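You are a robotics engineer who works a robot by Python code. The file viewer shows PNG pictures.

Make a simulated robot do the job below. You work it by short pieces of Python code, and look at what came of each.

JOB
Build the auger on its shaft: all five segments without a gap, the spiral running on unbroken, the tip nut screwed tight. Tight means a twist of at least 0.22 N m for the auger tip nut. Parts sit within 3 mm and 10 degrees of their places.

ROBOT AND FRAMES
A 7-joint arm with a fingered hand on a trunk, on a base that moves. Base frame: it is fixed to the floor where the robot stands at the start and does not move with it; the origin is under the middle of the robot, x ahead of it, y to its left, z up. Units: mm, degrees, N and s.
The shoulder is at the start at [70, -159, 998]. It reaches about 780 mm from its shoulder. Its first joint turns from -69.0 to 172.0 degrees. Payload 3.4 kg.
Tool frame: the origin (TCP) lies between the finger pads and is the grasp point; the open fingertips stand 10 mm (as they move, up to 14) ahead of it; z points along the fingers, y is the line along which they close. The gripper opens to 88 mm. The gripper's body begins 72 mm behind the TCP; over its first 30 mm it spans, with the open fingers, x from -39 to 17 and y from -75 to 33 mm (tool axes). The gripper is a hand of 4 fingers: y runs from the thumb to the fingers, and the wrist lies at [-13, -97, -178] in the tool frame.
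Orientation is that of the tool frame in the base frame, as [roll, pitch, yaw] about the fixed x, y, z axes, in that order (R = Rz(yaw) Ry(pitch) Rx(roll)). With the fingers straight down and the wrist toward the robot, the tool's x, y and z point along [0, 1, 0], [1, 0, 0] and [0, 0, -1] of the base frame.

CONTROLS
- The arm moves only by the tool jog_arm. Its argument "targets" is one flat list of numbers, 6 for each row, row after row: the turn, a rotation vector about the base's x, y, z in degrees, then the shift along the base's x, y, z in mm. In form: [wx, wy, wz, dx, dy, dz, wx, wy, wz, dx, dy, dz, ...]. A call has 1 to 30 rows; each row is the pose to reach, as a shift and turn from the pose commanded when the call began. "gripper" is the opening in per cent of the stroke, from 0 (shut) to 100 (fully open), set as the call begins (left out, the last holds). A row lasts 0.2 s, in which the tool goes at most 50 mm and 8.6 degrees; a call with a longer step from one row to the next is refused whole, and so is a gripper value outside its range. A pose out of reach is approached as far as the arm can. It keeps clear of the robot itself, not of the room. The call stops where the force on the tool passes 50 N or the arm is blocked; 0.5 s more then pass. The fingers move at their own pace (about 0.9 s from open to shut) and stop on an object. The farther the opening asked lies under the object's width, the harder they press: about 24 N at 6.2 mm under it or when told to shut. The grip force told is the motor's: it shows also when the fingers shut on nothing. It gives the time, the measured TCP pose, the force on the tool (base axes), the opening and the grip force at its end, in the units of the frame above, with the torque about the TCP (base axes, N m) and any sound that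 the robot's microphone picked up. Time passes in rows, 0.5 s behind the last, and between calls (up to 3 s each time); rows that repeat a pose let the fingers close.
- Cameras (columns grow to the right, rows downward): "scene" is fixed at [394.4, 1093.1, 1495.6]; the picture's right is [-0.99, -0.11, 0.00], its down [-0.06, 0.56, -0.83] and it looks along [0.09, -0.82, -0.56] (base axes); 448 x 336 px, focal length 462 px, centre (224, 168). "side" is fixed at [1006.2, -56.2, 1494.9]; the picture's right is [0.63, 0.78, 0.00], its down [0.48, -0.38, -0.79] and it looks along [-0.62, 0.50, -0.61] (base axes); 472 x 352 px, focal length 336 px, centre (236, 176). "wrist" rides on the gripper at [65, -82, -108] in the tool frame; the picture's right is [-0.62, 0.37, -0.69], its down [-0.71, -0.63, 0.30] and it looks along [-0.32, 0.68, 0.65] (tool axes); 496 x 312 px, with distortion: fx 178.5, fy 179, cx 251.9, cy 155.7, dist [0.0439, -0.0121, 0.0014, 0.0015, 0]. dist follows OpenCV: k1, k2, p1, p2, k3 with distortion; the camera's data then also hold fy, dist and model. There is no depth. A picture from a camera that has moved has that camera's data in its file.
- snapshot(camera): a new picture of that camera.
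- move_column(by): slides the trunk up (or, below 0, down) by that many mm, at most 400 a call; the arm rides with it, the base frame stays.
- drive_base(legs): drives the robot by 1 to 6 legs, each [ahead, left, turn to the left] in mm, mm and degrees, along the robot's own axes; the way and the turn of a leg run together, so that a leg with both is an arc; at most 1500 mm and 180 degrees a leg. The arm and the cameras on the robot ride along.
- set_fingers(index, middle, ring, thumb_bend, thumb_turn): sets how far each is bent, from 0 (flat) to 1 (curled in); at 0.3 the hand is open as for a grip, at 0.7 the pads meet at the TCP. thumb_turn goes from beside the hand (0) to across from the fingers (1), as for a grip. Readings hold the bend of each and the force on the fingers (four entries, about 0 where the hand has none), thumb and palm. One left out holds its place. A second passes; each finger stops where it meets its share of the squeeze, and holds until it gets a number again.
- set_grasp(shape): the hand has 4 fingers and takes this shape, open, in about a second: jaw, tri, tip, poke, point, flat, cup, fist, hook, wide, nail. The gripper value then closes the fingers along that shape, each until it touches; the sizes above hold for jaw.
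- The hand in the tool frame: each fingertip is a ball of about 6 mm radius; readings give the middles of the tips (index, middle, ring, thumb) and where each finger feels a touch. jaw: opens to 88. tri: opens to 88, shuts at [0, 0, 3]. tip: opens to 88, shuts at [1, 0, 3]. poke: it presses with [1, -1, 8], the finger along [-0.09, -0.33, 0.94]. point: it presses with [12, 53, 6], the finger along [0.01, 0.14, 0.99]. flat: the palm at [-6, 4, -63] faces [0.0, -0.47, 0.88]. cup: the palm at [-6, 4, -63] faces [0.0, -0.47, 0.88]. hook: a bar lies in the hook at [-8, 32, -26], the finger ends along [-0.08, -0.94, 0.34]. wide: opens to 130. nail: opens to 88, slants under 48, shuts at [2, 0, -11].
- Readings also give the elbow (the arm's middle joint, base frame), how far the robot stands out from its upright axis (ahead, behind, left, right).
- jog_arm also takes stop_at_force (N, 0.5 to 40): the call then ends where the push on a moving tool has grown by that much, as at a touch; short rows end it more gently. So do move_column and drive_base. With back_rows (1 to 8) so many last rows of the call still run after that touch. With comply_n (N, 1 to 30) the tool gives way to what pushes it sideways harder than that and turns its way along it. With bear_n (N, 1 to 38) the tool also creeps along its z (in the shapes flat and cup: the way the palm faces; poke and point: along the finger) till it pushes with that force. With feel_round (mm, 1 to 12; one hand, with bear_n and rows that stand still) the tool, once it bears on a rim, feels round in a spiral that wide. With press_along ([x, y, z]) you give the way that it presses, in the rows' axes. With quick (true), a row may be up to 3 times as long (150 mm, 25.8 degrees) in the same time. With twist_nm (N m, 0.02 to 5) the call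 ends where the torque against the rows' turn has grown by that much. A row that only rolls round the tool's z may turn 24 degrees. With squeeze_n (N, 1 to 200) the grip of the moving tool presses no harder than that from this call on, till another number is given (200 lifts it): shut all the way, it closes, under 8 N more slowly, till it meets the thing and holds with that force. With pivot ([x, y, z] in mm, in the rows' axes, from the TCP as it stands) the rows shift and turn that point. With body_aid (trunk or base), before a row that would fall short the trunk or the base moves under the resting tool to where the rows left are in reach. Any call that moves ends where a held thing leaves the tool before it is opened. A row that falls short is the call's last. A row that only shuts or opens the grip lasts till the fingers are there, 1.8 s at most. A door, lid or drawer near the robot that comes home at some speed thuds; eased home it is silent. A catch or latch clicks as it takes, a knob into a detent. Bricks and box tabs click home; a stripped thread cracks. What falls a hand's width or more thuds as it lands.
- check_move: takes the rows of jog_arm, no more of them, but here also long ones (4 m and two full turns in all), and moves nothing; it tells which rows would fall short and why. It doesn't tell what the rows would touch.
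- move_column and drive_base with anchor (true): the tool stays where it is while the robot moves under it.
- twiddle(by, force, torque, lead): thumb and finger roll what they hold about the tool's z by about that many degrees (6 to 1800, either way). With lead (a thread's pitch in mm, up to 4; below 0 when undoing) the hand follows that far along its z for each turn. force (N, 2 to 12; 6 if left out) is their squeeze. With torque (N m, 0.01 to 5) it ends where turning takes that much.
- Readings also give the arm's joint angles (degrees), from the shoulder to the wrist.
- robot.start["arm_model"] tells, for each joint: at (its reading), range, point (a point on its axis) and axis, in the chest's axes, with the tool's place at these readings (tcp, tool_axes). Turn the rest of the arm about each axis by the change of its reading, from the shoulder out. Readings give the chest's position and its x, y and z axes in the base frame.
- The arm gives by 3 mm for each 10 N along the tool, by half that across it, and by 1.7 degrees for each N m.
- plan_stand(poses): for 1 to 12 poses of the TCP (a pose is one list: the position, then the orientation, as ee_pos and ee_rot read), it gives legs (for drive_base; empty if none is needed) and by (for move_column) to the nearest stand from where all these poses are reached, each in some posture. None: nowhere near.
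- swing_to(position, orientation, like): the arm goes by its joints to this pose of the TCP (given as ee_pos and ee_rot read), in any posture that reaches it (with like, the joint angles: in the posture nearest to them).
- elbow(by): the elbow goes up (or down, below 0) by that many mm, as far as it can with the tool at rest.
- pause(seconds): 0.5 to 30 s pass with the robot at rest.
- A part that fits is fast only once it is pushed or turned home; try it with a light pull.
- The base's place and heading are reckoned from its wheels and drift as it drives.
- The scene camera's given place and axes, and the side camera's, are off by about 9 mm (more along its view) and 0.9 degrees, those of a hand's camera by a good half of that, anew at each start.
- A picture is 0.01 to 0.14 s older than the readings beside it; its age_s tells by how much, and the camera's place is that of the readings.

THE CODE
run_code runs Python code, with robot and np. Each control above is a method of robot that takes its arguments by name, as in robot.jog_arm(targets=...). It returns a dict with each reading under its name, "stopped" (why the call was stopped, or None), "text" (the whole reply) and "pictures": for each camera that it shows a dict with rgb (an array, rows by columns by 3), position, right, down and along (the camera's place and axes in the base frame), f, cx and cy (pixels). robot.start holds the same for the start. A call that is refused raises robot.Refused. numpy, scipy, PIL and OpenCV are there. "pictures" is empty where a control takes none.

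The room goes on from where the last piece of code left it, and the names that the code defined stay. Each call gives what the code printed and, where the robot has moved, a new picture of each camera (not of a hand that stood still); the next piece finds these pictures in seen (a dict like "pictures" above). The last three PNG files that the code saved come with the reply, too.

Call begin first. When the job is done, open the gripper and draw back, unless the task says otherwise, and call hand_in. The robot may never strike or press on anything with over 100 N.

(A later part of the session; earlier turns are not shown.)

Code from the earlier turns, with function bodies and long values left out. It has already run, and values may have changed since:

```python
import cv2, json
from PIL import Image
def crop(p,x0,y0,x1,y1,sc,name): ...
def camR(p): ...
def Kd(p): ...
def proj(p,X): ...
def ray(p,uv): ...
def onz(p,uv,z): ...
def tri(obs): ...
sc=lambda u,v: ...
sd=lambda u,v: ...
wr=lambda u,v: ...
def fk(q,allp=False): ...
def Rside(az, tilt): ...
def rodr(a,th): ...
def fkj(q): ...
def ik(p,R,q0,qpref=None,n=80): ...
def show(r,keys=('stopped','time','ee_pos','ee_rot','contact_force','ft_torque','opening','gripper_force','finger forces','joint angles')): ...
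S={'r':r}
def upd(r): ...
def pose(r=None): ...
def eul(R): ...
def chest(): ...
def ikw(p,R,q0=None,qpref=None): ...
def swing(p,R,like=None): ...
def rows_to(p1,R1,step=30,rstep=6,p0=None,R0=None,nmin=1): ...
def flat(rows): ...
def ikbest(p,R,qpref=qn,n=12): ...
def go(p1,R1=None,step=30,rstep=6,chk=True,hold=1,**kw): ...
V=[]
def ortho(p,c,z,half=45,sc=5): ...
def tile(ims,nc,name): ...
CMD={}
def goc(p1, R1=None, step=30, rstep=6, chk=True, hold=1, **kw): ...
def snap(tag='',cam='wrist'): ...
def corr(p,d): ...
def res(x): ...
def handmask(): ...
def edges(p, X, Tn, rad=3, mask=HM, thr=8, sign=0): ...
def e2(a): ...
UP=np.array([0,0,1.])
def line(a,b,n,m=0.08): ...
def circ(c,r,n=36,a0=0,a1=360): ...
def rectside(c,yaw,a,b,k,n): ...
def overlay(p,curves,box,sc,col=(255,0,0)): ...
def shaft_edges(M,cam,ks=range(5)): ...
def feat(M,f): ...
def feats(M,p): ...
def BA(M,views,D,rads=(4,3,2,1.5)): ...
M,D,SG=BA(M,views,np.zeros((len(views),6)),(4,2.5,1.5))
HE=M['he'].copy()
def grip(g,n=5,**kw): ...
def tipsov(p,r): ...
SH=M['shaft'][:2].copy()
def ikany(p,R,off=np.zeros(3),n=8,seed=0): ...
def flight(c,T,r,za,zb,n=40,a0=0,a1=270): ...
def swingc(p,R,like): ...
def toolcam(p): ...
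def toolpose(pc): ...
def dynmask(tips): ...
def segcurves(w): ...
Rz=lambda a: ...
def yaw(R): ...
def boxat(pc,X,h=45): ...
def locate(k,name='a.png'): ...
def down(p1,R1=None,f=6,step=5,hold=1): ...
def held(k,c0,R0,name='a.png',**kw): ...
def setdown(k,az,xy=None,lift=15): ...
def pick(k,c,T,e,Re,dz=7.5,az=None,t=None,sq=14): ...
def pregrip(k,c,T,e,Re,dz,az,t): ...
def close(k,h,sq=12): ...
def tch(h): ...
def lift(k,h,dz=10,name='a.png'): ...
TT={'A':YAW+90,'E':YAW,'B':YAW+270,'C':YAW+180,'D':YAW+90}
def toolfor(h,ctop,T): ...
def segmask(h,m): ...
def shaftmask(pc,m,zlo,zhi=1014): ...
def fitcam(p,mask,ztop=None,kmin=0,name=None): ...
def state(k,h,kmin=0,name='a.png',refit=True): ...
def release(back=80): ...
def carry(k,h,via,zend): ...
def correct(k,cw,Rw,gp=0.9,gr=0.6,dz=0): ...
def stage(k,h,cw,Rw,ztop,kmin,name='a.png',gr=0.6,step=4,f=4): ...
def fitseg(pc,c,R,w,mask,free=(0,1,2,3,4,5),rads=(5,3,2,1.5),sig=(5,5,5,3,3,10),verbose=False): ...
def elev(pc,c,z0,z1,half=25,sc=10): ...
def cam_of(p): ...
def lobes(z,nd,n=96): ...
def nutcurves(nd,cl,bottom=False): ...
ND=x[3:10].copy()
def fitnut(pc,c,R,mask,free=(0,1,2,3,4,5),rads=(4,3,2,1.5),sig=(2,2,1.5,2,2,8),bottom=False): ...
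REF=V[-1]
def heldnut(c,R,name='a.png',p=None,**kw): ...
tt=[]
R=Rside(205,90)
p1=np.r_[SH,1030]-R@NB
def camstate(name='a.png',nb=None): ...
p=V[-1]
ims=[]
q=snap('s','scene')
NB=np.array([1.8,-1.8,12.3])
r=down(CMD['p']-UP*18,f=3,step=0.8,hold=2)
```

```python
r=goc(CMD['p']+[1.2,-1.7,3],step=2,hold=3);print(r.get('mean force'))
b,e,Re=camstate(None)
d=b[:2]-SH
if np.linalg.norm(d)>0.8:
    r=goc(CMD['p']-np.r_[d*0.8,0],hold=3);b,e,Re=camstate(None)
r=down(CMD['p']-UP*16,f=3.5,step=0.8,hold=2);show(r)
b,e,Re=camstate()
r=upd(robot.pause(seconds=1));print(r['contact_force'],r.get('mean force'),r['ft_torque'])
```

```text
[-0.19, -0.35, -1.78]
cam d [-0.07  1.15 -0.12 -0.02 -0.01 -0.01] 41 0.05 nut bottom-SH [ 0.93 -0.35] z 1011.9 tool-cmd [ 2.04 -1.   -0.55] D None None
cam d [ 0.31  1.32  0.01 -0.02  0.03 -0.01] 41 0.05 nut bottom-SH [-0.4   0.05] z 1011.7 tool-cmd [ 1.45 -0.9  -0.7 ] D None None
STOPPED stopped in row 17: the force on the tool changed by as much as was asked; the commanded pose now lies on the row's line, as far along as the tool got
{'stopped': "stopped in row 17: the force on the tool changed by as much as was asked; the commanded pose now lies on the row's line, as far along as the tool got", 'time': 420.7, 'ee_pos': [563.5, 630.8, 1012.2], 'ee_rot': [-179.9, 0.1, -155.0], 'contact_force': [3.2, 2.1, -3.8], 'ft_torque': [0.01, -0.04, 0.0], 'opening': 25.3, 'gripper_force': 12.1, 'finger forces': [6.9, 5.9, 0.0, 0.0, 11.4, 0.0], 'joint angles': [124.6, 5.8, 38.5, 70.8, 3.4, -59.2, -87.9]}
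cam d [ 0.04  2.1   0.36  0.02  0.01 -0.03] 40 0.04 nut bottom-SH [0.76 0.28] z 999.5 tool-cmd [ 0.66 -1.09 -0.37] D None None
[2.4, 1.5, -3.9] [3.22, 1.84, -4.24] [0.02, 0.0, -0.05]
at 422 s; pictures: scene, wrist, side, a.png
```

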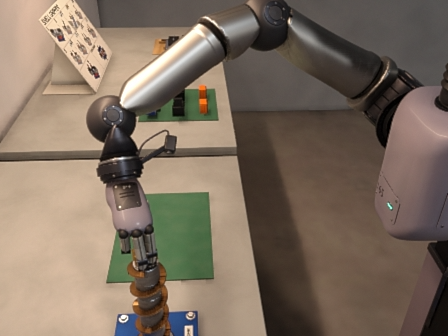

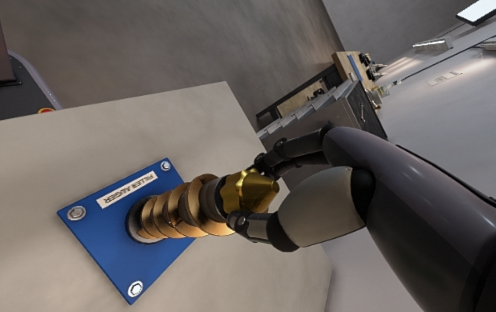

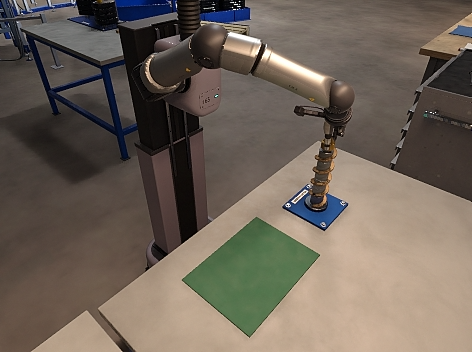

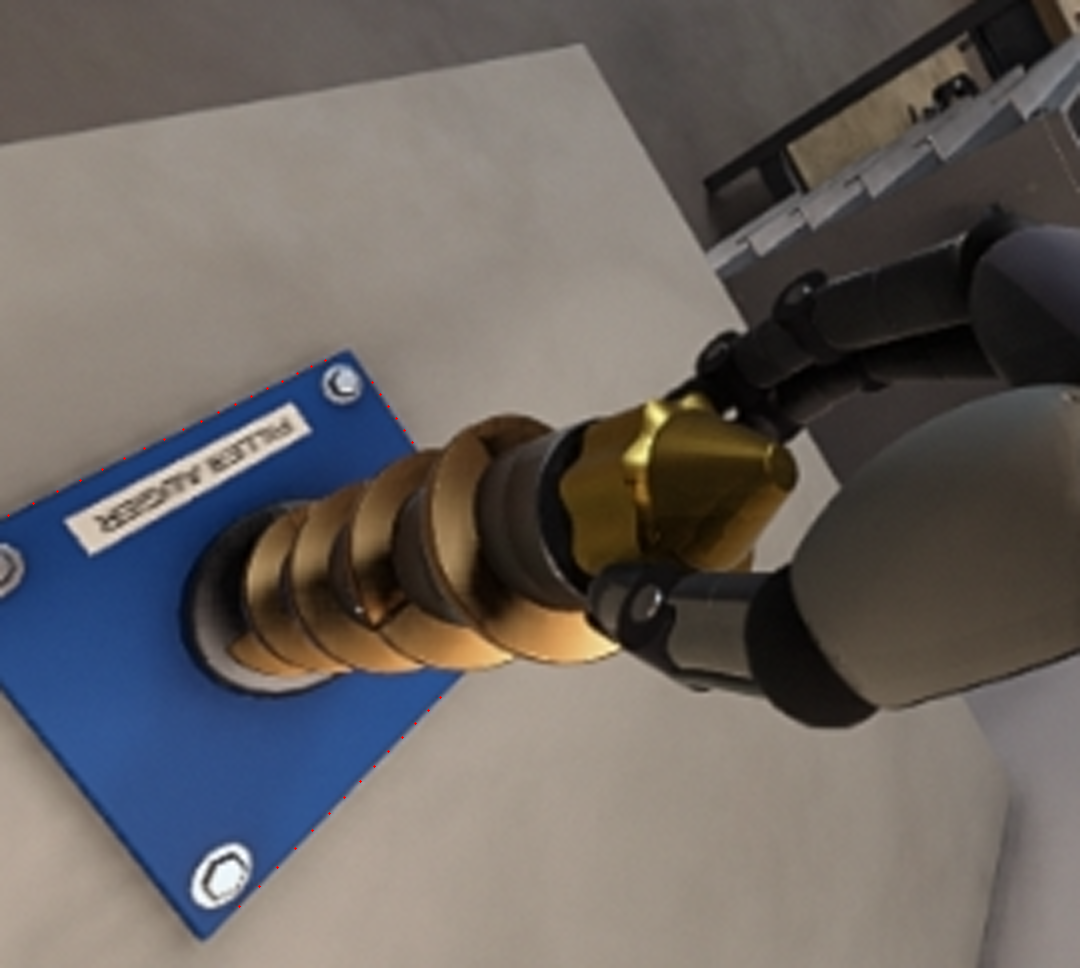

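```python
def turn(deg,dz=0,shift=(0,0),rs=5,hold=2,axis=None,**kw):
    # clockwise from above for deg>0, about the nut's axis
    p0,R0=CMD['p'],CMD['R'];o=R0@np.r_[NB[:2],0] if axis is None else axis
    n=int(np.ceil(abs(deg)/rs));rows=[]
    for i in range(1,n+1):
        a=-deg*i/n;rows.append(np.r_[0,0,a,o-Rz(a)@o+np.r_[shift,dz]*i/n])
    t=robot.check_move(targets=flat(rows))['text']
    if 'every row is in reach' not in t: raise RuntimeError(t)
    r=upd(robot.jog_arm(targets=flat(rows+[rows[-1]]*hold),**kw))
    if r['stopped']: CMD['p'],CMD['R']=pose()
    else: CMD['p'],CMD['R']=p0+rows[-1][3:],Rz(-deg)@R0
    F=r.get('mean force') or r['contact_force']
    print('az %.1f'%yaw(pose()[1]),r['ee_pos'],'F',F,'T',r['ft_torque'],'fing',r['finger forces'],'J',r['joint angles'],r['stopped'] or '',r.get('sound',''))
    return r
r=goc(CMD['p']+[0.5,0.3,-1.0],hold=3);print(r.get('mean force'))
for i in range(3):
    F=np.array(S['r'].get('mean force') or S['r']['contact_force'])
    r=turn(30,dz=-0.1+0.15*min(max(F[2],-5),5),shift=np.clip(F[:2]*0.2,-1,1),hold=3,twist_nm=0.25)
    if r['stopped']:break
b,e,Re=camstate()
print(r['text'])
```

```text
[3.23, 1.23, -3.01]
az 175.2 [564.7, 629.0, 1011.0] F [3.08, -1.45, -2.28] T [0.0, -0.03, 0.03] fing [6.9, 5.2, 0.1, 0.0, 12.3, 0.0] J [135.1, 6.4, 32.1, 87.9, 10.0, -34.2, -67.4]  
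az 145.0 [565.6, 627.8, 1010.7] F [1.04, -2.58, -1.44] T [0.02, -0.01, 0.11] fing [6.8, 4.7, 0.0, 0.0, 12.7, 0.1] J [146.4, -4.3, 24.3, 99.1, 20.4, -15.5, -44.1]  
az 115.1 [564.5, 624.9, 1011.3] F [0.74, -2.13, -1.4] T [0.02, 0.02, 0.05] fing [7.3, 4.5, 0.0, 0.1, 12.1, 0.0] J [149.5, -7.9, 29.3, 103.0, -58.3, -17.2, 62.9]  
cam d [ 0.46 -0.2  -0.68 -0.05  0.05  0.04] 77 0.05 nut bottom-SH [ 0.4 -1.2] z 999.6 tool-cmd [-1.62 -2.33  1.99] D None None
time: 429.6
ee_pos: [564.5, 624.9, 1011.3]
ee_rot: [179.9, -0.3, 115.1]
contact_force: [0.7, -2.3, -0.7]
mean force: [0.74, -2.13, -1.4]
ft_torque: [0.02, 0.02, 0.05]
opening: 25.3
gripper_force: 11.4
shape: tri
bend: [0.59, 0.6, 1.0, 0.56, 1.0]
finger forces: [7.3, 4.5, 0.0, 0.1, 12.1, 0.0]
fingertips: [[7.3, 17.6, 3.9], [-6.6, 16.5, 2.9], [-20.6, -2.9, -55.9], [0.5, -21.0, 3.1]]
touch: [[5.4, 15.3, 3.2], [-4.6, 13.6, 3.0], -, [1.1, -19.0, 3.2]]
joint angles: [149.5, -7.9, 29.3, 103.0, -58.3, -17.2, 62.9]
elbow: [315.4, 409.6, 1369.3]
joints allow a turn about the tool's z of: [10.0, -140.0]
trunk travel left (down, up): [-766.0, 74.0]
robot x, y, heading: [68.8, 472.7, 9.5]
stands out: [563.0, 256.0, 257.0, 265.0]
chest position: [70.9, 474.3, 1143.3]
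chest axes: [[0.9865, 0.1637, -0.0008], [-0.1637, 0.9865, 0.0009], [0.0009, -0.0007, 1.0]]
stops so far: 1
at 430 s; pictures: scene, wrist, side, a.png
```

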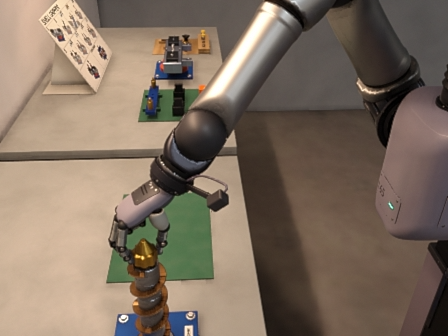

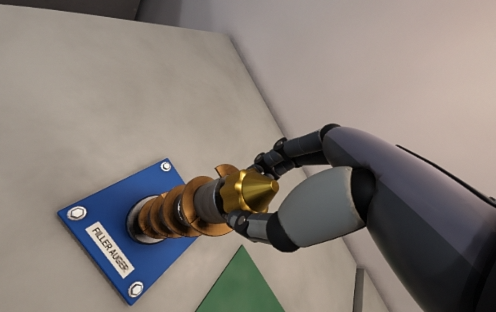

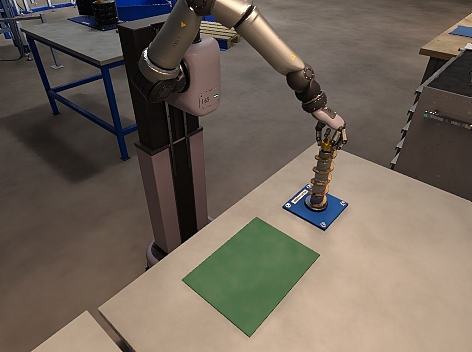

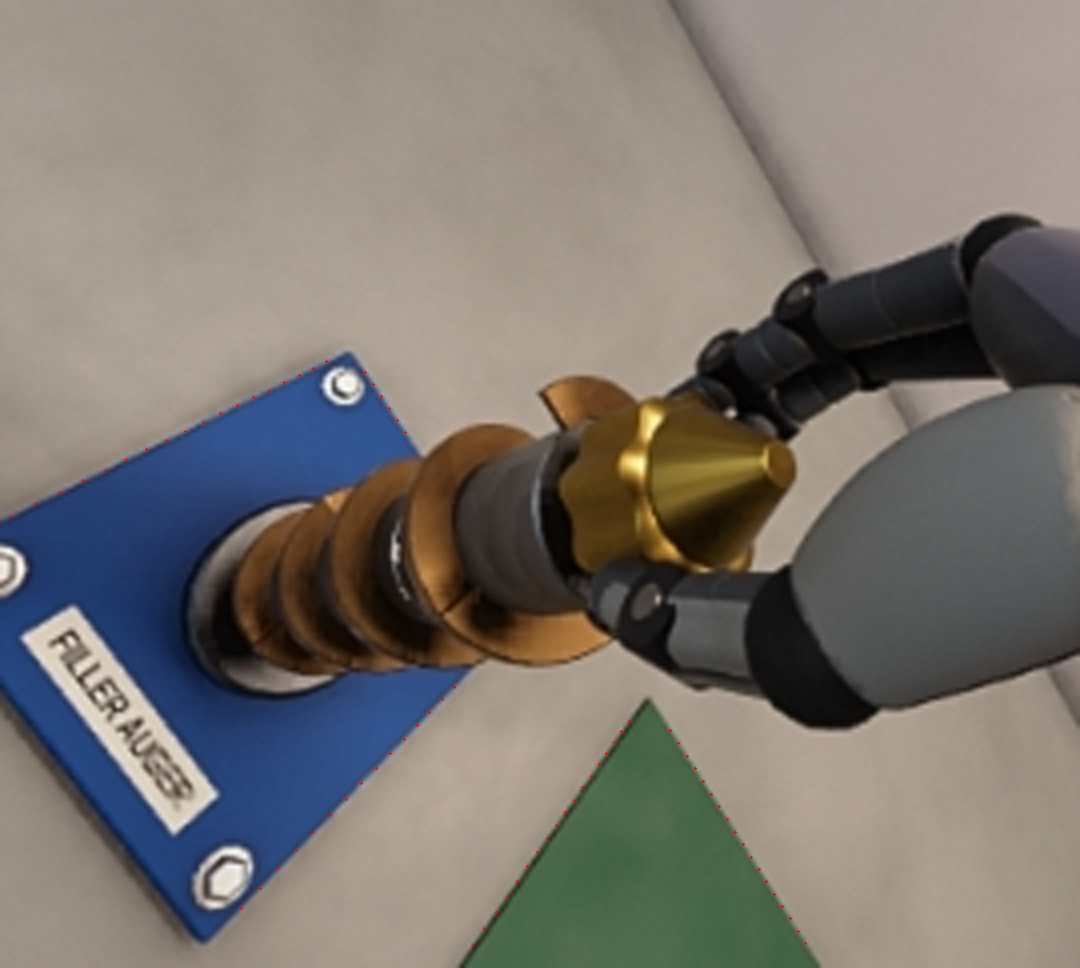

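```python
ST={'n':1}
def regrip(back=90,sq=14,z=1012.0):
    r=grip(56,n=5)
    R=Rz(back)@CMD['R']
    p=np.r_[SH,z]-R@np.r_[1.0,-2.0,0]+np.r_[-1.2,1.0,1.0]*(back/90)
    r=goc(p,R,rstep=6,hold=2,stop_at_force=8)
    if r['stopped']:return False
    b,e,Re=camstate(None,np.array([1.0,-2.0,0]))
    d=b-np.r_[SH,z]
    if np.linalg.norm(d[:2])>1.2 or abs(d[2])>1.5: goc(CMD['p']-d*0.8,hold=1)
    r=grip(0,n=8,squeeze_n=sq);print('  grip',r['finger forces'],r.get('touch'),r.get('mean force'),r['ft_torque'])
    return r['finger forces'][4]>5
NB=np.array([1.0,-2.0,12.3])
def stroke(deg=90,tw=0.2):
    for i in range(2):
        F=np.array(S['r'].get('mean force') or S['r']['contact_force'])
        r=turn(deg/2,dz=-0.2+0.15*min(max(F[2],-5),5),shift=np.clip(F[:2]*0.2,-1,1),hold=3,twist_nm=tw)
        if r['stopped']:return False
    ST['n']+=1;return True
for j in range(2):
    if not regrip():break
    if not stroke():break
print(ST)
p=snap('nut');crop(p,170,120,320,260,7,'a.png')
```

```text
cam d [ 0.29 -0.23  0.14  0.05  0.02 -0.01] 42 0.04 nut bottom-SH [-2.31 -0.48] z 1014.8 tool-cmd [-1.11 -1.48  1.84] D None None
  grip [7.6, 6.2, 0.0, 0.0, 14.3, 0.1] [[7.0, 13.9, 4.6], [-5.3, 14.0, 2.6], None, [0.7, -19.5, 1.9]] [0.95, -0.37, -0.06] [0.03, 0.01, 0.0]
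az 160.3 [564.0, 628.6, 1011.5] F [1.43, 0.45, 0.02] T [0.0, 0.03, 0.04] fing [8.9, 6.3, 0.1, 0.1, 13.3, 0.1] J [123.0, 22.5, 56.2, 94.9, -56.5, -33.2, -5.2]  
az 115.1 [564.9, 626.9, 1012.1] F [1.35, -2.35, 0.1] T [0.0, -0.02, 0.0] fing [8.5, 6.3, 0.0, 0.1, 14.4, 0.0] J [149.0, -7.2, 30.3, 102.7, -60.0, -18.7, 63.9]  
cam d [ 0.28 -0.63 -0.74  0.    0.01  0.01] 41 0.04 nut bottom-SH [-2.56  0.31] z 1013.9 tool-cmd [-1.37 -0.69  0.89] D None None
  grip [6.9, 5.5, 0.0, 0.1, 13.2, 0.0] [[6.0, 15.5, 2.7], [-5.7, 14.8, 2.4], None, [-0.3, -17.4, 2.2]] [0.66, -0.28, 0.04] [-0.01, 0.02, -0.01]
az 160.4 [563.1, 629.9, 1012.5] F [-0.69, -1.04, -0.12] T [0.0, 0.01, 0.06] fing [7.0, 4.9, 0.0, 0.0, 13.0, 0.0] J [121.5, 23.2, 58.0, 94.6, -58.1, -34.5, -4.4]  
az 115.3 [564.3, 627.5, 1012.6] F [0.03, -0.2, 0.01] T [0.04, -0.04, 0.02] fing [8.7, 5.6, 0.0, 0.0, 13.0, 0.0] J [148.6, -5.9, 30.9, 103.1, -62.8, -19.1, 66.0]  
{'n': 3}
at 460 s; pictures: scene, wrist, side, a.png
```

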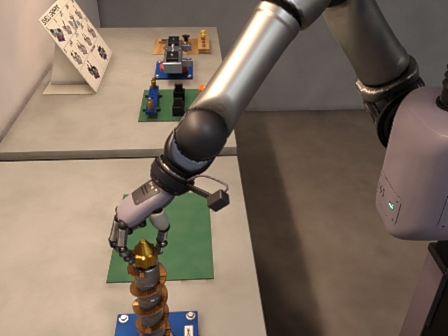

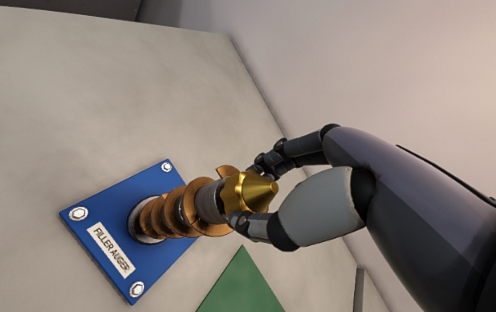

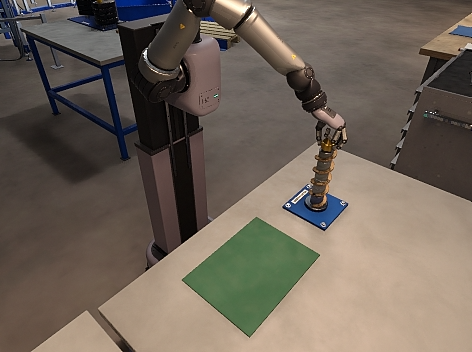

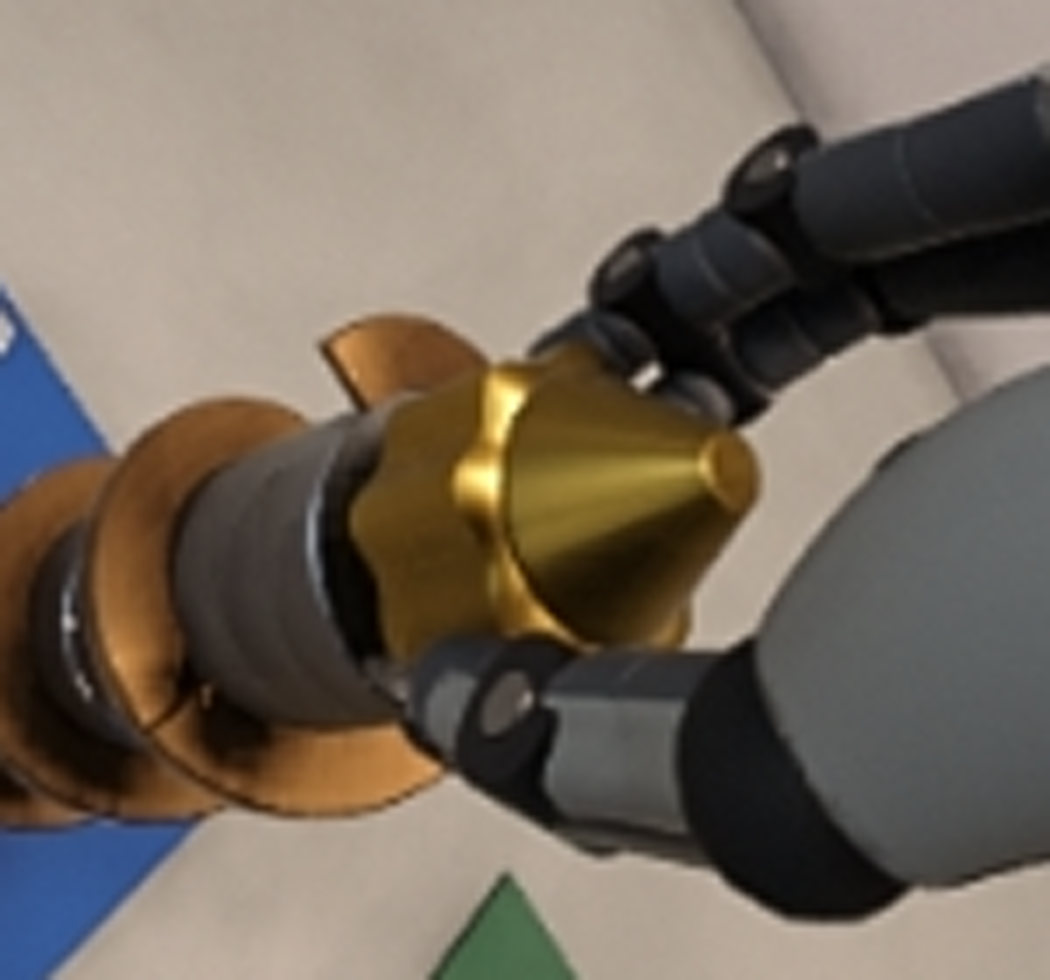

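```python
SEQ=[V[-1]]
def run(nn):
    for j in range(nn):
        if not regrip():print('regrip problem');return
        ok=stroke();SEQ.append(snap('nut'))
        if not ok:return
run(5);print(ST)
def seqshow(L,name='a.png'):
    tile([cv2.resize(p['rgb'][140:240,190:300],None,fx=5,fy=5,interpolation=cv2.INTER_CUBIC) for p in L],3,name)
seqshow(SEQ[-6:])
```

```text
cam d [-0.    1.7  -0.3  -0.03 -0.01 -0.01] 41 0.04 nut bottom-SH [-1.68 -1.28] z 1014.5 tool-cmd [-0.48 -2.28  1.47] D None None
  grip [4.5, 4.9, 0.0, 0.0, 9.2, 0.0] [[7.6, 13.7, 3.1], [-4.6, 14.1, 2.9], None, [0.1, -19.2, 1.3]] [0.46, 0.57, -0.07] [0.0, 0.02, 0.0]
az 160.0 [563.4, 629.9, 1011.1] F [3.07, -0.75, -0.16] T [-0.04, -0.03, 0.03] fing [7.7, 7.8, 0.1, 0.0, 13.0, 0.0] J [121.6, 23.1, 57.9, 94.9, -58.9, -34.2, -3.2]  
az 115.1 [564.1, 628.2, 1012.5] F [0.61, -2.03, 0.05] T [-0.05, 0.0, 0.03] fing [6.0, 4.9, 0.1, 0.1, 9.9, 0.0] J [148.1, -5.7, 31.5, 103.0, -65.4, -19.8, 68.1]  
cam d [-0.11  1.93 -0.23 -0.01 -0.03 -0.02] 41 0.05 nut bottom-SH [-1.31 -0.52] z 1014.1 tool-cmd [-0.11 -1.52  1.09] D None None
  grip [6.9, 6.3, 0.0, 0.1, 13.6, 0.0] [[6.1, 13.8, 2.4], [-5.1, 14.3, 2.9], None, [0.7, -18.6, 2.9]] [0.76, -0.03, -0.14] [0.01, -0.02, 0.0]
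az 160.0 [563.8, 629.3, 1012.9] F [3.42, -0.6, 0.24] T [-0.01, -0.03, 0.08] fing [8.6, 7.4, 0.0, 0.0, 14.5, 0.1] J [121.5, 23.4, 58.2, 95.0, -58.9, -34.4, -3.3]  
az 115.1 [563.9, 627.6, 1011.3] F [2.37, -1.06, 0.19] T [-0.02, -0.01, 0.02] fing [9.0, 7.3, 0.0, 0.0, 13.1, 0.0] J [148.0, -5.0, 32.1, 103.3, -66.9, -20.3, 69.2]  
cam d [ 0.54  0.61  0.09 -0.03  0.17 -0.02] 40 0.03 nut bottom-SH [-2.02 -0.48] z 1014.0 tool-cmd [-0.82 -1.48  0.98] D None None
  grip [7.0, 6.3, 0.0, 0.0, 13.2, 0.0] [[6.7, 13.5, 3.2], [-6.0, 12.9, 2.8], None, [1.0, -20.2, 2.2]] [0.26, 0.11, -0.01] [-0.01, 0.01, -0.03]
az 160.0 [564.3, 630.1, 1012.2] F [3.11, 0.14, 1.0] T [-0.01, -0.01, 0.07] fing [8.0, 7.1, 0.0, 0.0, 13.3, 0.1] J [120.7, 23.7, 59.0, 94.7, -59.9, -34.8, -3.1]  
az 115.1 [564.7, 627.2, 1011.7] F [2.28, -1.09, -0.05] T [-0.03, -0.01, 0.06] fing [8.2, 7.0, 0.0, 0.0, 12.4, 0.1] J [146.8, -3.6, 33.0, 103.0, -68.7, -21.6, 69.8]  
cam d [-0.17  2.1   0.02 -0.02 -0.01  0.01] 41 0.04 nut bottom-SH [-1.59 -0.56] z 1013.6 tool-cmd [-0.39 -1.56  0.62] D None None
  grip [5.6, 5.8, 0.0, 0.0, 9.1, 0.0] [[7.0, 11.9, 3.3], [-4.3, 12.3, 4.5], None, [1.8, -20.5, 3.1]] [-0.05, 1.3, 0.05] [0.01, -0.04, -0.03]
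az 160.1 [563.8, 631.2, 1010.2] F [1.25, 1.92, -0.17] T [0.01, -0.02, 0.03] fing [7.7, 8.6, 0.1, 0.0, 12.4, 0.0] J [120.7, 23.5, 59.1, 94.5, -59.6, -35.3, -3.4]  
az 115.3 [565.6, 628.2, 1012.0] F [2.3, 0.3, -0.02] T [0.02, -0.02, 0.04] fing [8.7, 8.1, 0.1, 0.0, 12.9, 0.0] J [146.8, -3.8, 32.9, 102.8, -68.8, -21.4, 69.8]  
cam d [ 0.36  0.37  0.45 -0.02  0.07 -0.01] 41 0.05 nut bottom-SH [-1.14 -0.28] z 1014.2 tool-cmd [ 0.06 -1.28  1.24] D None None
  grip [4.6, 4.6, 0.1, 0.0, 8.1, 0.1] [[5.9, 13.4, 2.5], [-5.5, 14.1, 3.9], None, [1.6, -20.5, 2.1]] [0.08, 0.45, -0.09] [0.0, -0.01, -0.01]
az 160.0 [563.5, 629.6, 1011.1] F [1.1, 1.38, -0.04] T [0.01, 0.02, 0.02] fing [5.4, 5.0, 0.1, 0.0, 8.2, 0.0] J [120.7, 23.8, 59.0, 95.0, -60.3, -35.0, -2.8]  
az 115.1 [563.3, 629.4, 1011.7] F [1.16, 0.97, 0.34] T [0.03, -0.01, 0.02] fing [5.2, 4.7, 0.0, 0.0, 7.9, 0.0] J [146.2, -2.6, 34.1, 102.8, -70.2, -23.2, 70.4]  
{'n': 8}
at 533 s; pictures: scene, wrist, side, a.png
```

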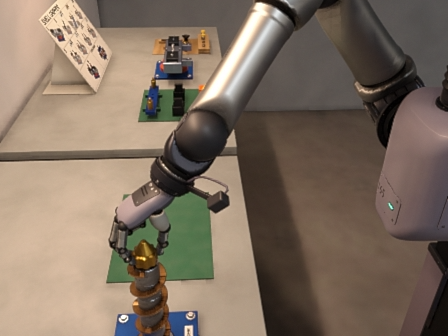

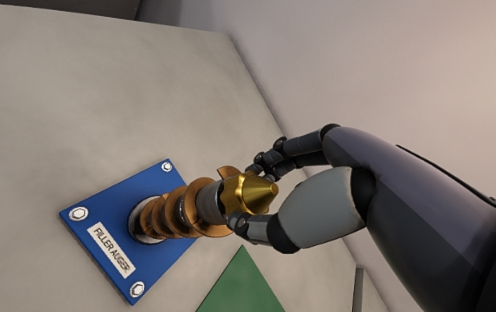

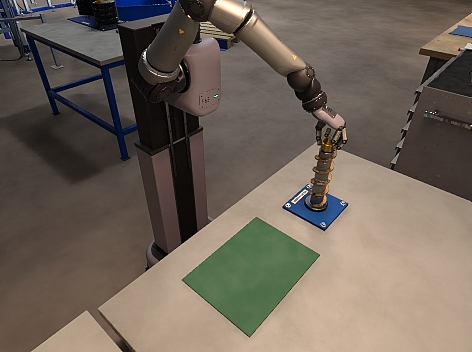

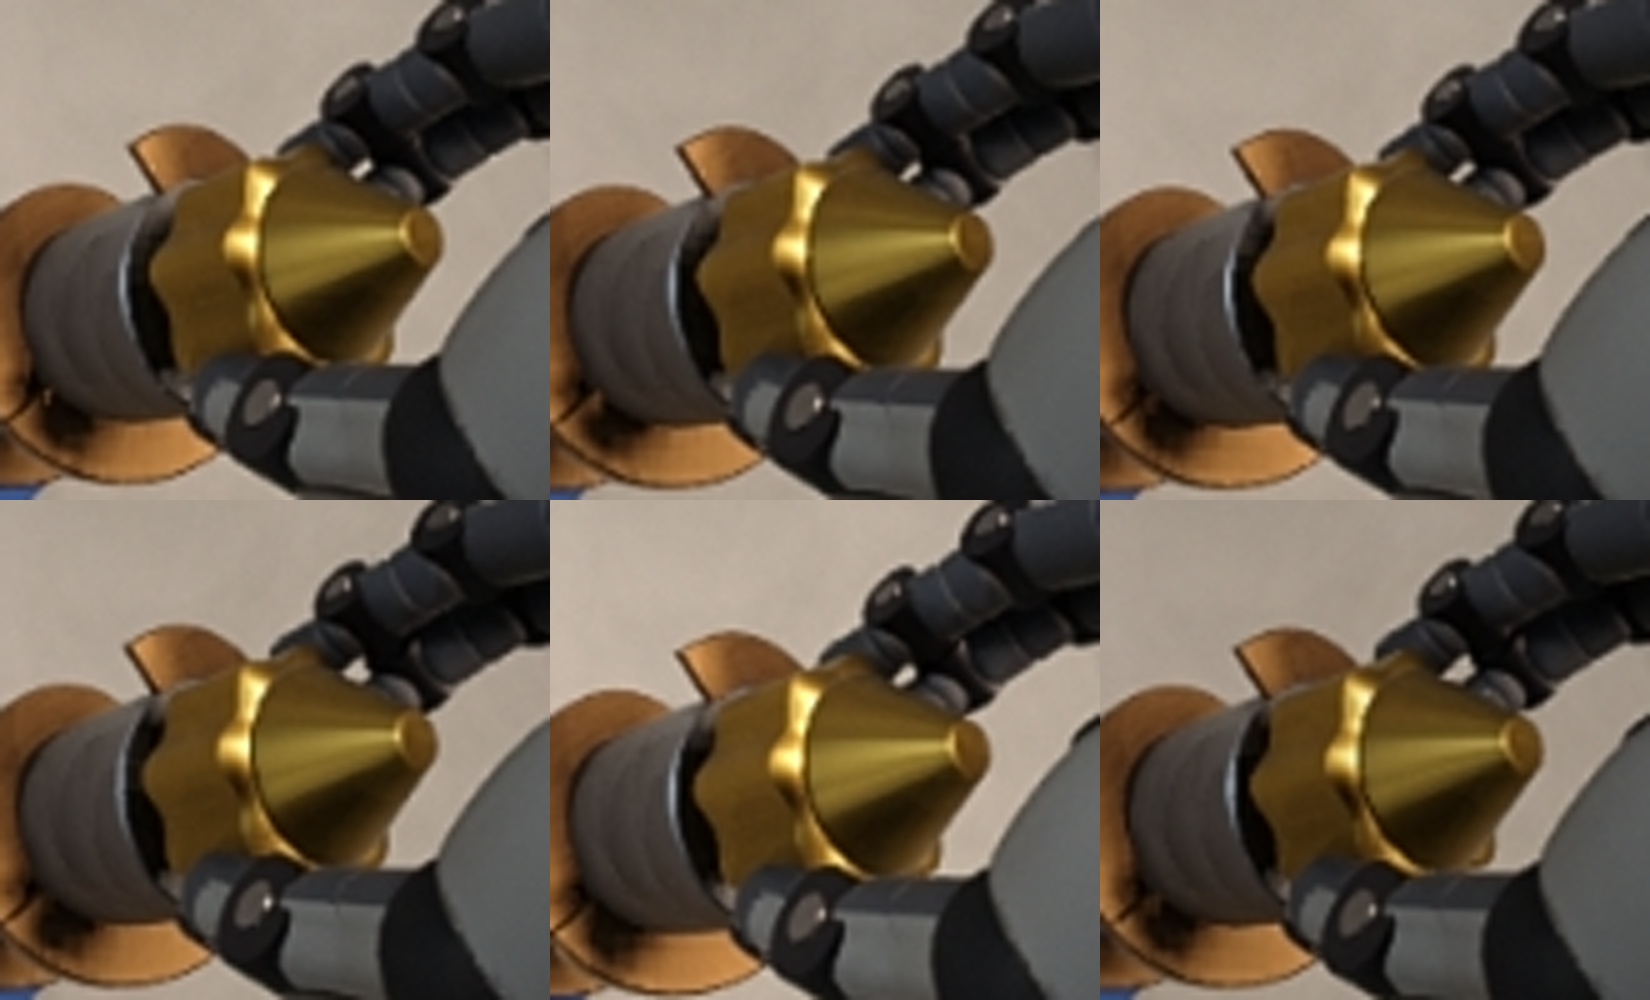

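```python
run(6);print(ST)
seqshow(SEQ[-6:])
```

```text
cam d [-0.19  1.67  0.08 -0.01 -0.01 -0.  ] 41 0.03 nut bottom-SH [-0.87 -0.85] z 1013.7 tool-cmd [ 0.32 -1.85  0.68] D None None
  grip [6.4, 5.8, 0.0, 0.0, 11.2, 0.0] [[6.4, 13.2, 3.5], [-6.4, 14.0, 3.3], None, [-0.8, -19.8, 2.2]] [0.05, 0.34, 0.08] [0.0, 0.01, 0.04]
az 160.1 [563.2, 629.3, 1011.8] F [0.62, 2.97, -0.05] T [0.06, -0.05, 0.04] fing [8.0, 7.1, 0.0, 0.0, 11.1, 0.1] J [121.2, 23.6, 58.6, 95.0, -59.5, -34.8, -3.2]  
az 114.9 [564.4, 628.4, 1011.6] F [2.72, -0.39, 0.24] T [0.05, -0.07, 0.04] fing [8.0, 6.5, 0.0, 0.0, 11.7, 0.1] J [146.3, -2.8, 34.2, 102.9, -70.7, -23.4, 71.1]  
cam d [ 0.14  1.5   0.63 -0.01  0.04 -0.  ] 41 0.04 nut bottom-SH [-1.91  0.53] z 1012.7 tool-cmd [-0.71 -0.47 -0.26] D None None
  grip [4.7, 5.0, 0.0, 0.0, 9.1, 0.1] [[7.6, 14.1, 2.3], [-5.6, 14.2, 3.4], None, [0.5, -18.8, 3.0]] [0.29, 0.25, 0.06] [0.02, 0.0, -0.02]
az 160.3 [563.4, 628.3, 1011.6] F [0.71, 0.46, 0.08] T [0.01, 0.02, 0.04] fing [5.7, 5.6, 0.1, 0.0, 9.4, 0.1] J [120.8, 23.7, 58.9, 94.9, -60.0, -34.9, -3.3]  
az 115.0 [563.2, 626.0, 1012.1] F [0.37, -0.58, -0.09] T [-0.01, -0.06, 0.02] fing [6.0, 5.1, 0.0, 0.0, 9.5, 0.0] J [145.9, -1.8, 34.7, 103.1, -72.4, -23.9, 72.0]  
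cam d [ 1.3   0.26 -0.01 -0.05  0.03 -0.  ] 41 0.04 nut bottom-SH [-2.7   0.91] z 1013.4 tool-cmd [-1.51 -0.09  0.4 ] D None None
  grip [7.0, 5.9, 0.0, 0.1, 13.6, 0.0] [[7.2, 14.1, 3.6], [-5.9, 13.3, 2.4], None, [0.3, -18.6, 1.6]] [0.67, -0.44, 0.05] [-0.01, 0.02, -0.04]
az 160.1 [563.0, 627.9, 1011.5] F [1.0, 1.37, 1.54] T [-0.01, 0.01, 0.02] fing [8.6, 6.7, 0.0, 0.0, 12.9, 0.0] J [120.4, 24.1, 59.6, 94.8, -60.6, -35.4, -2.9]  
az 115.1 [563.2, 627.6, 1012.9] F [-2.25, -1.26, 0.02] T [0.0, -0.02, 0.03] fing [7.7, 6.1, 0.0, 0.0, 14.4, 0.1] J [145.4, -1.4, 35.2, 102.8, -72.9, -24.5, 71.9]  
cam d [ 0.    0.96  0.57 -0.02  0.02 -0.  ] 41 0.03 nut bottom-SH [-0.82 -1.32] z 1014.4 tool-cmd [ 0.37 -2.32  1.43] D None None
  grip [6.6, 5.0, 0.1, 0.1, 11.1, 0.0] [[5.6, 13.1, 2.7], [-6.4, 13.7, 3.6], None, [1.2, -21.2, 2.4]] [0.11, 0.56, 0.08] [-0.02, -0.02, 0.02]
az 160.0 [561.7, 629.5, 1011.7] F [2.1, 1.14, -0.18] T [0.0, -0.02, 0.08] fing [7.7, 6.9, 0.0, 0.0, 12.2, 0.0] J [120.0, 23.9, 59.8, 95.0, -61.4, -35.3, -2.0]  
az 115.2 [564.8, 628.7, 1010.5] F [2.68, -0.75, 0.21] T [0.01, -0.06, 0.04] fing [8.2, 6.8, 0.0, 0.0, 12.5, 0.0] J [144.9, -0.9, 35.6, 102.8, -73.8, -24.8, 72.5]  
cam d [-0.47  0.64  0.04 -0.02 -0.02 -0.  ] 40 0.05 nut bottom-SH [-1.96  0.75] z 1014.3 tool-cmd [-0.76 -0.25  1.32] D None None
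  grip [6.6, 5.5, 0.0, 0.0, 12.8, 0.0] [[6.5, 14.2, 3.3], [-6.0, 14.7, 2.8], None, [1.3, -19.4, 1.7]] [0.15, -0.14, 0.04] [-0.02, -0.04, 0.0]
az 160.2 [563.1, 629.1, 1011.6] F [1.07, -1.21, 1.08] T [-0.07, 0.03, 0.05] fing [7.7, 6.1, 0.0, 0.0, 13.6, 0.0] J [120.6, 23.8, 59.3, 94.9, -60.6, -35.3, -2.6]  
az 115.2 [562.6, 626.7, 1012.2] F [-0.7, -0.72, -0.2] T [0.01, 0.02, 0.0] fing [8.1, 6.0, 0.0, 0.0, 13.2, 0.1] J [145.2, -0.9, 35.4, 103.1, -73.6, -24.5, 72.2]  
cam d [ 0.32  0.17 -0.6  -0.01  0.   -0.04] 41 0.05 nut bottom-SH [-1.09 -0.19] z 1014.4 tool-cmd [ 0.1  -1.19  1.45] D None None
  grip [6.0, 3.5, 0.0, 0.0, 8.9, 0.0] [[6.1, 13.3, 3.3], [-5.1, 13.2, 3.0], None, [1.3, -19.7, 1.6]] [-0.2, 0.05, 0.02] [0.04, -0.01, -0.02]
az 160.2 [564.3, 629.1, 1011.3] F [2.93, -0.09, 0.26] T [0.02, -0.02, 0.03] fing [7.9, 6.7, 0.0, 0.0, 13.2, 0.0] J [119.5, 24.3, 60.5, 95.0, -62.3, -35.7, -1.9]  
az 115.1 [563.6, 627.2, 1011.6] F [2.36, 0.57, 0.11] T [-0.01, -0.02, 0.06] fing [9.2, 7.0, 0.0, 0.1, 12.2, 0.0] J [144.9, -0.6, 35.9, 102.9, -73.7, -25.6, 72.0]  
{'n': 14}
at 620 s; pictures: scene, wrist, side, a.png
```

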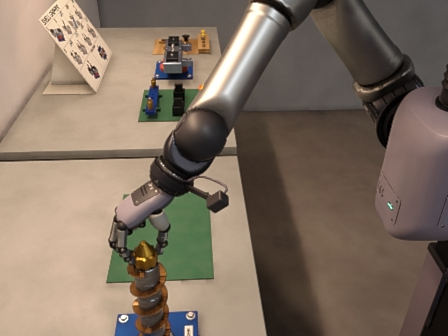

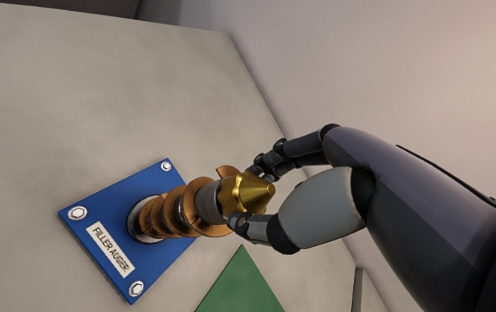

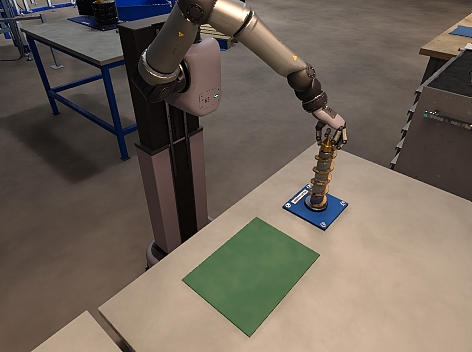

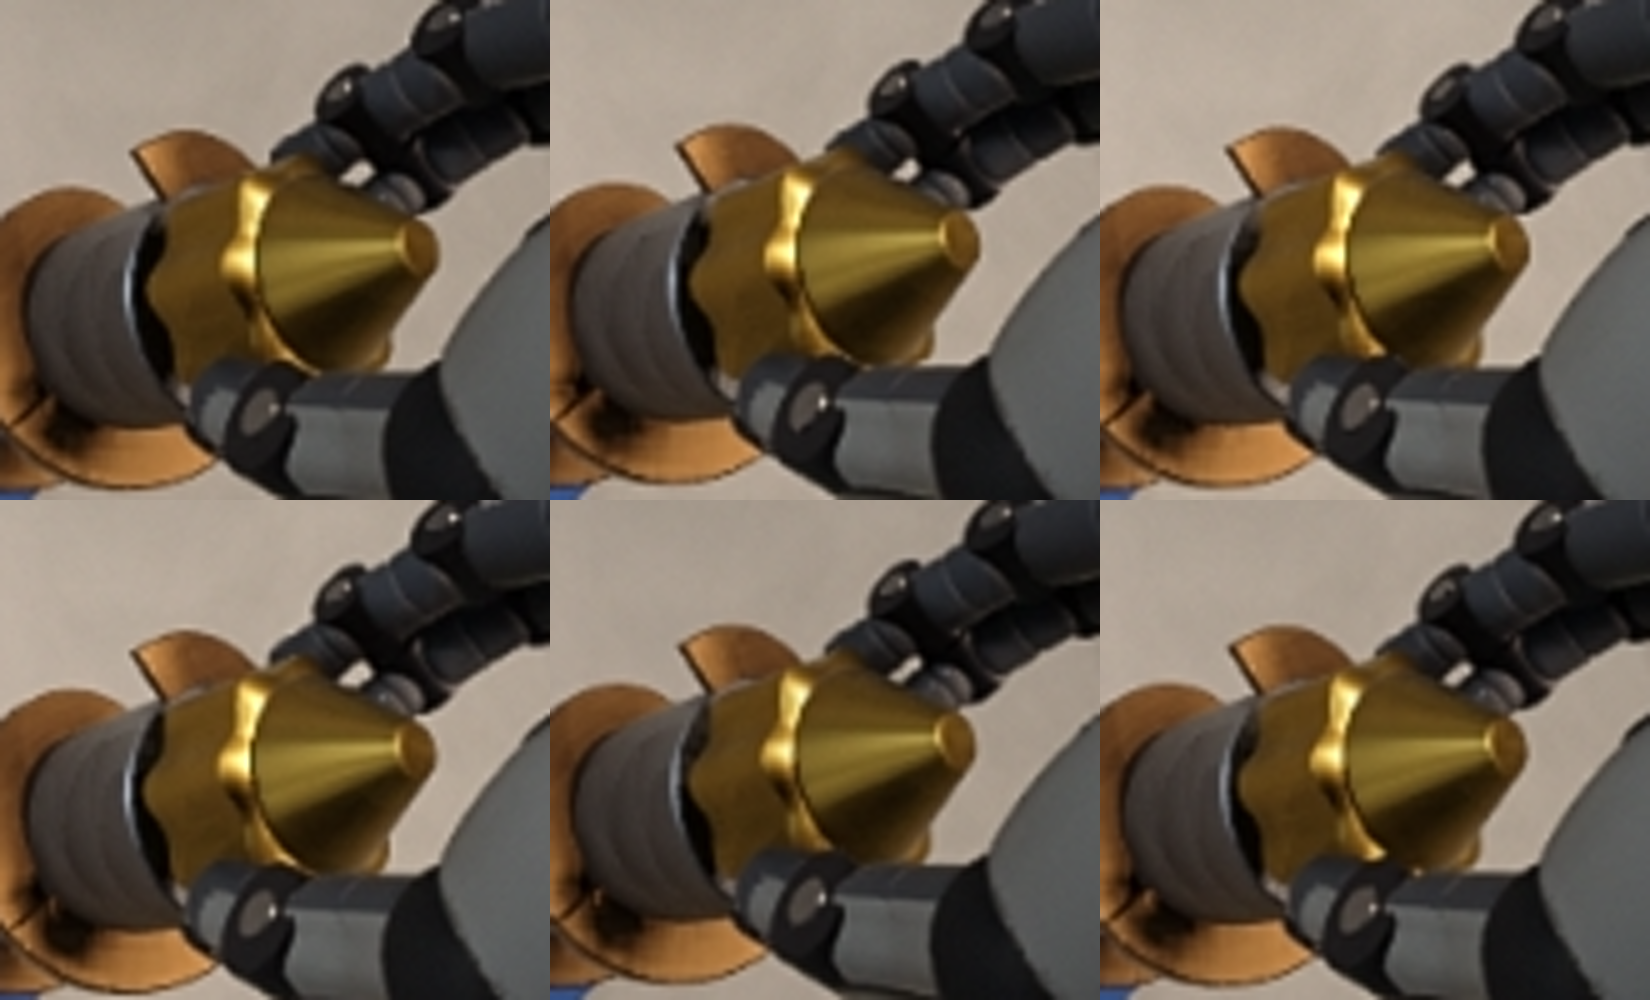

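```python
run(6);print(ST)
seqshow(SEQ[-6:])
```

```text
cam d [ 0.4   0.46  0.2  -0.01  0.15 -0.02] 42 0.04 nut bottom-SH [-2.16 -0.48] z 1014.5 tool-cmd [-0.97 -1.48  1.51] D None None
  grip [5.0, 4.5, 0.0, 0.1, 8.0, 0.0] [[5.4, 13.8, 3.1], [-6.1, 13.1, 2.8], None, [1.8, -19.8, 1.8]] [-0.09, 0.59, 0.1] [0.0, 0.03, 0.0]
az 160.1 [563.2, 630.1, 1012.6] F [1.43, -0.25, 1.01] T [0.0, 0.01, 0.08] fing [6.5, 6.2, 0.1, 0.0, 11.3, 0.0] J [120.6, 23.4, 59.5, 94.5, -60.6, -35.5, -2.5]  
az 115.0 [564.0, 627.7, 1012.4] F [2.74, -0.44, 0.49] T [0.0, -0.04, -0.01] fing [6.9, 7.8, 0.0, 0.1, 10.8, 0.0] J [145.0, -0.7, 35.9, 102.9, -74.0, -25.4, 72.5]  
cam d [ 1.31  1.44  0.01 -0.02  0.02 -0.02] 41 0.05 nut bottom-SH [-2.31  0.38] z 1014.2 tool-cmd [-1.11 -0.62  1.18] D None None
  grip [5.5, 4.4, 0.1, 0.0, 8.9, 0.1] [[7.5, 12.4, 3.4], [-4.8, 13.5, 3.7], None, [0.8, -19.9, 2.4]] [0.16, 0.6, 0.07] [0.03, 0.03, -0.02]
az 160.2 [563.2, 629.4, 1011.7] F [0.11, 1.78, 1.69] T [0.02, 0.03, 0.0] fing [8.1, 6.0, 0.0, 0.0, 11.5, 0.0] J [119.8, 24.2, 60.1, 94.9, -61.6, -35.6, -2.3]  
az 115.1 [565.5, 627.6, 1013.4] F [2.13, 1.52, -0.14] T [0.0, 0.0, 0.04] fing [8.7, 7.6, 0.1, 0.1, 12.5, 0.1] J [145.5, -1.0, 35.5, 103.2, -73.8, -24.7, 72.8]  
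cam d [ 0.25  0.43 -0.55 -0.05  0.01 -0.03] 40 0.03 nut bottom-SH [-2.22  0.39] z 1013.9 tool-cmd [-1.02 -0.61  0.92] D None None
  grip [6.8, 3.4, 0.0, 0.1, 7.8, 0.1] [[7.4, 14.3, 3.6], [-6.1, 13.1, 2.4], None, [1.2, -20.9, 1.5]] [-0.59, 1.29, -0.11] [0.04, 0.02, -0.01]
az 160.2 [563.6, 630.3, 1012.7] F [1.76, 1.74, 2.02] T [0.04, 0.0, 0.14] fing [9.7, 5.0, 0.0, 0.0, 13.0, 0.1] J [119.5, 24.2, 60.7, 94.7, -62.1, -36.2, -2.1]  
az 115.5 [565.0, 628.4, 1013.1] F [1.17, -0.06, 0.04] T [0.0, -0.01, 0.25] fing [12.3, 5.6, 0.0, 0.0, 15.4, 0.0] J [144.4, 0.2, 36.7, 102.8, -75.5, -26.3, 72.6]  
cam d [ 0.18  1.17  0.26 -0.04  0.04  0.  ] 41 0.04 nut bottom-SH [-2.65  0.46] z 1013.2 tool-cmd [-1.45 -0.54  0.25] D None None
  grip [6.4, 5.5, 0.0, 0.0, 9.3, 0.0] [[5.0, 13.1, 4.8], [-5.7, 12.6, 3.3], None, [-0.8, -21.4, 3.3]] [-0.52, 0.17, -0.02] [0.04, 0.02, -0.06]
az 183.2 [559.2, 629.7, 1012.4] F [-5.1, 0.4, 1.7] T [0.0, 0.02, 0.23] fing [8.6, 8.6, 0.0, 0.0, 12.5, 0.0] J [108.6, 24.8, 72.6, 84.7, -50.6, -50.9, -36.5] stopped in row 6: the torque grew by the amount asked; the commanded pose is now the measured one 
{'n': 17}
at 676 s; pictures: scene, wrist, side, a.png
```

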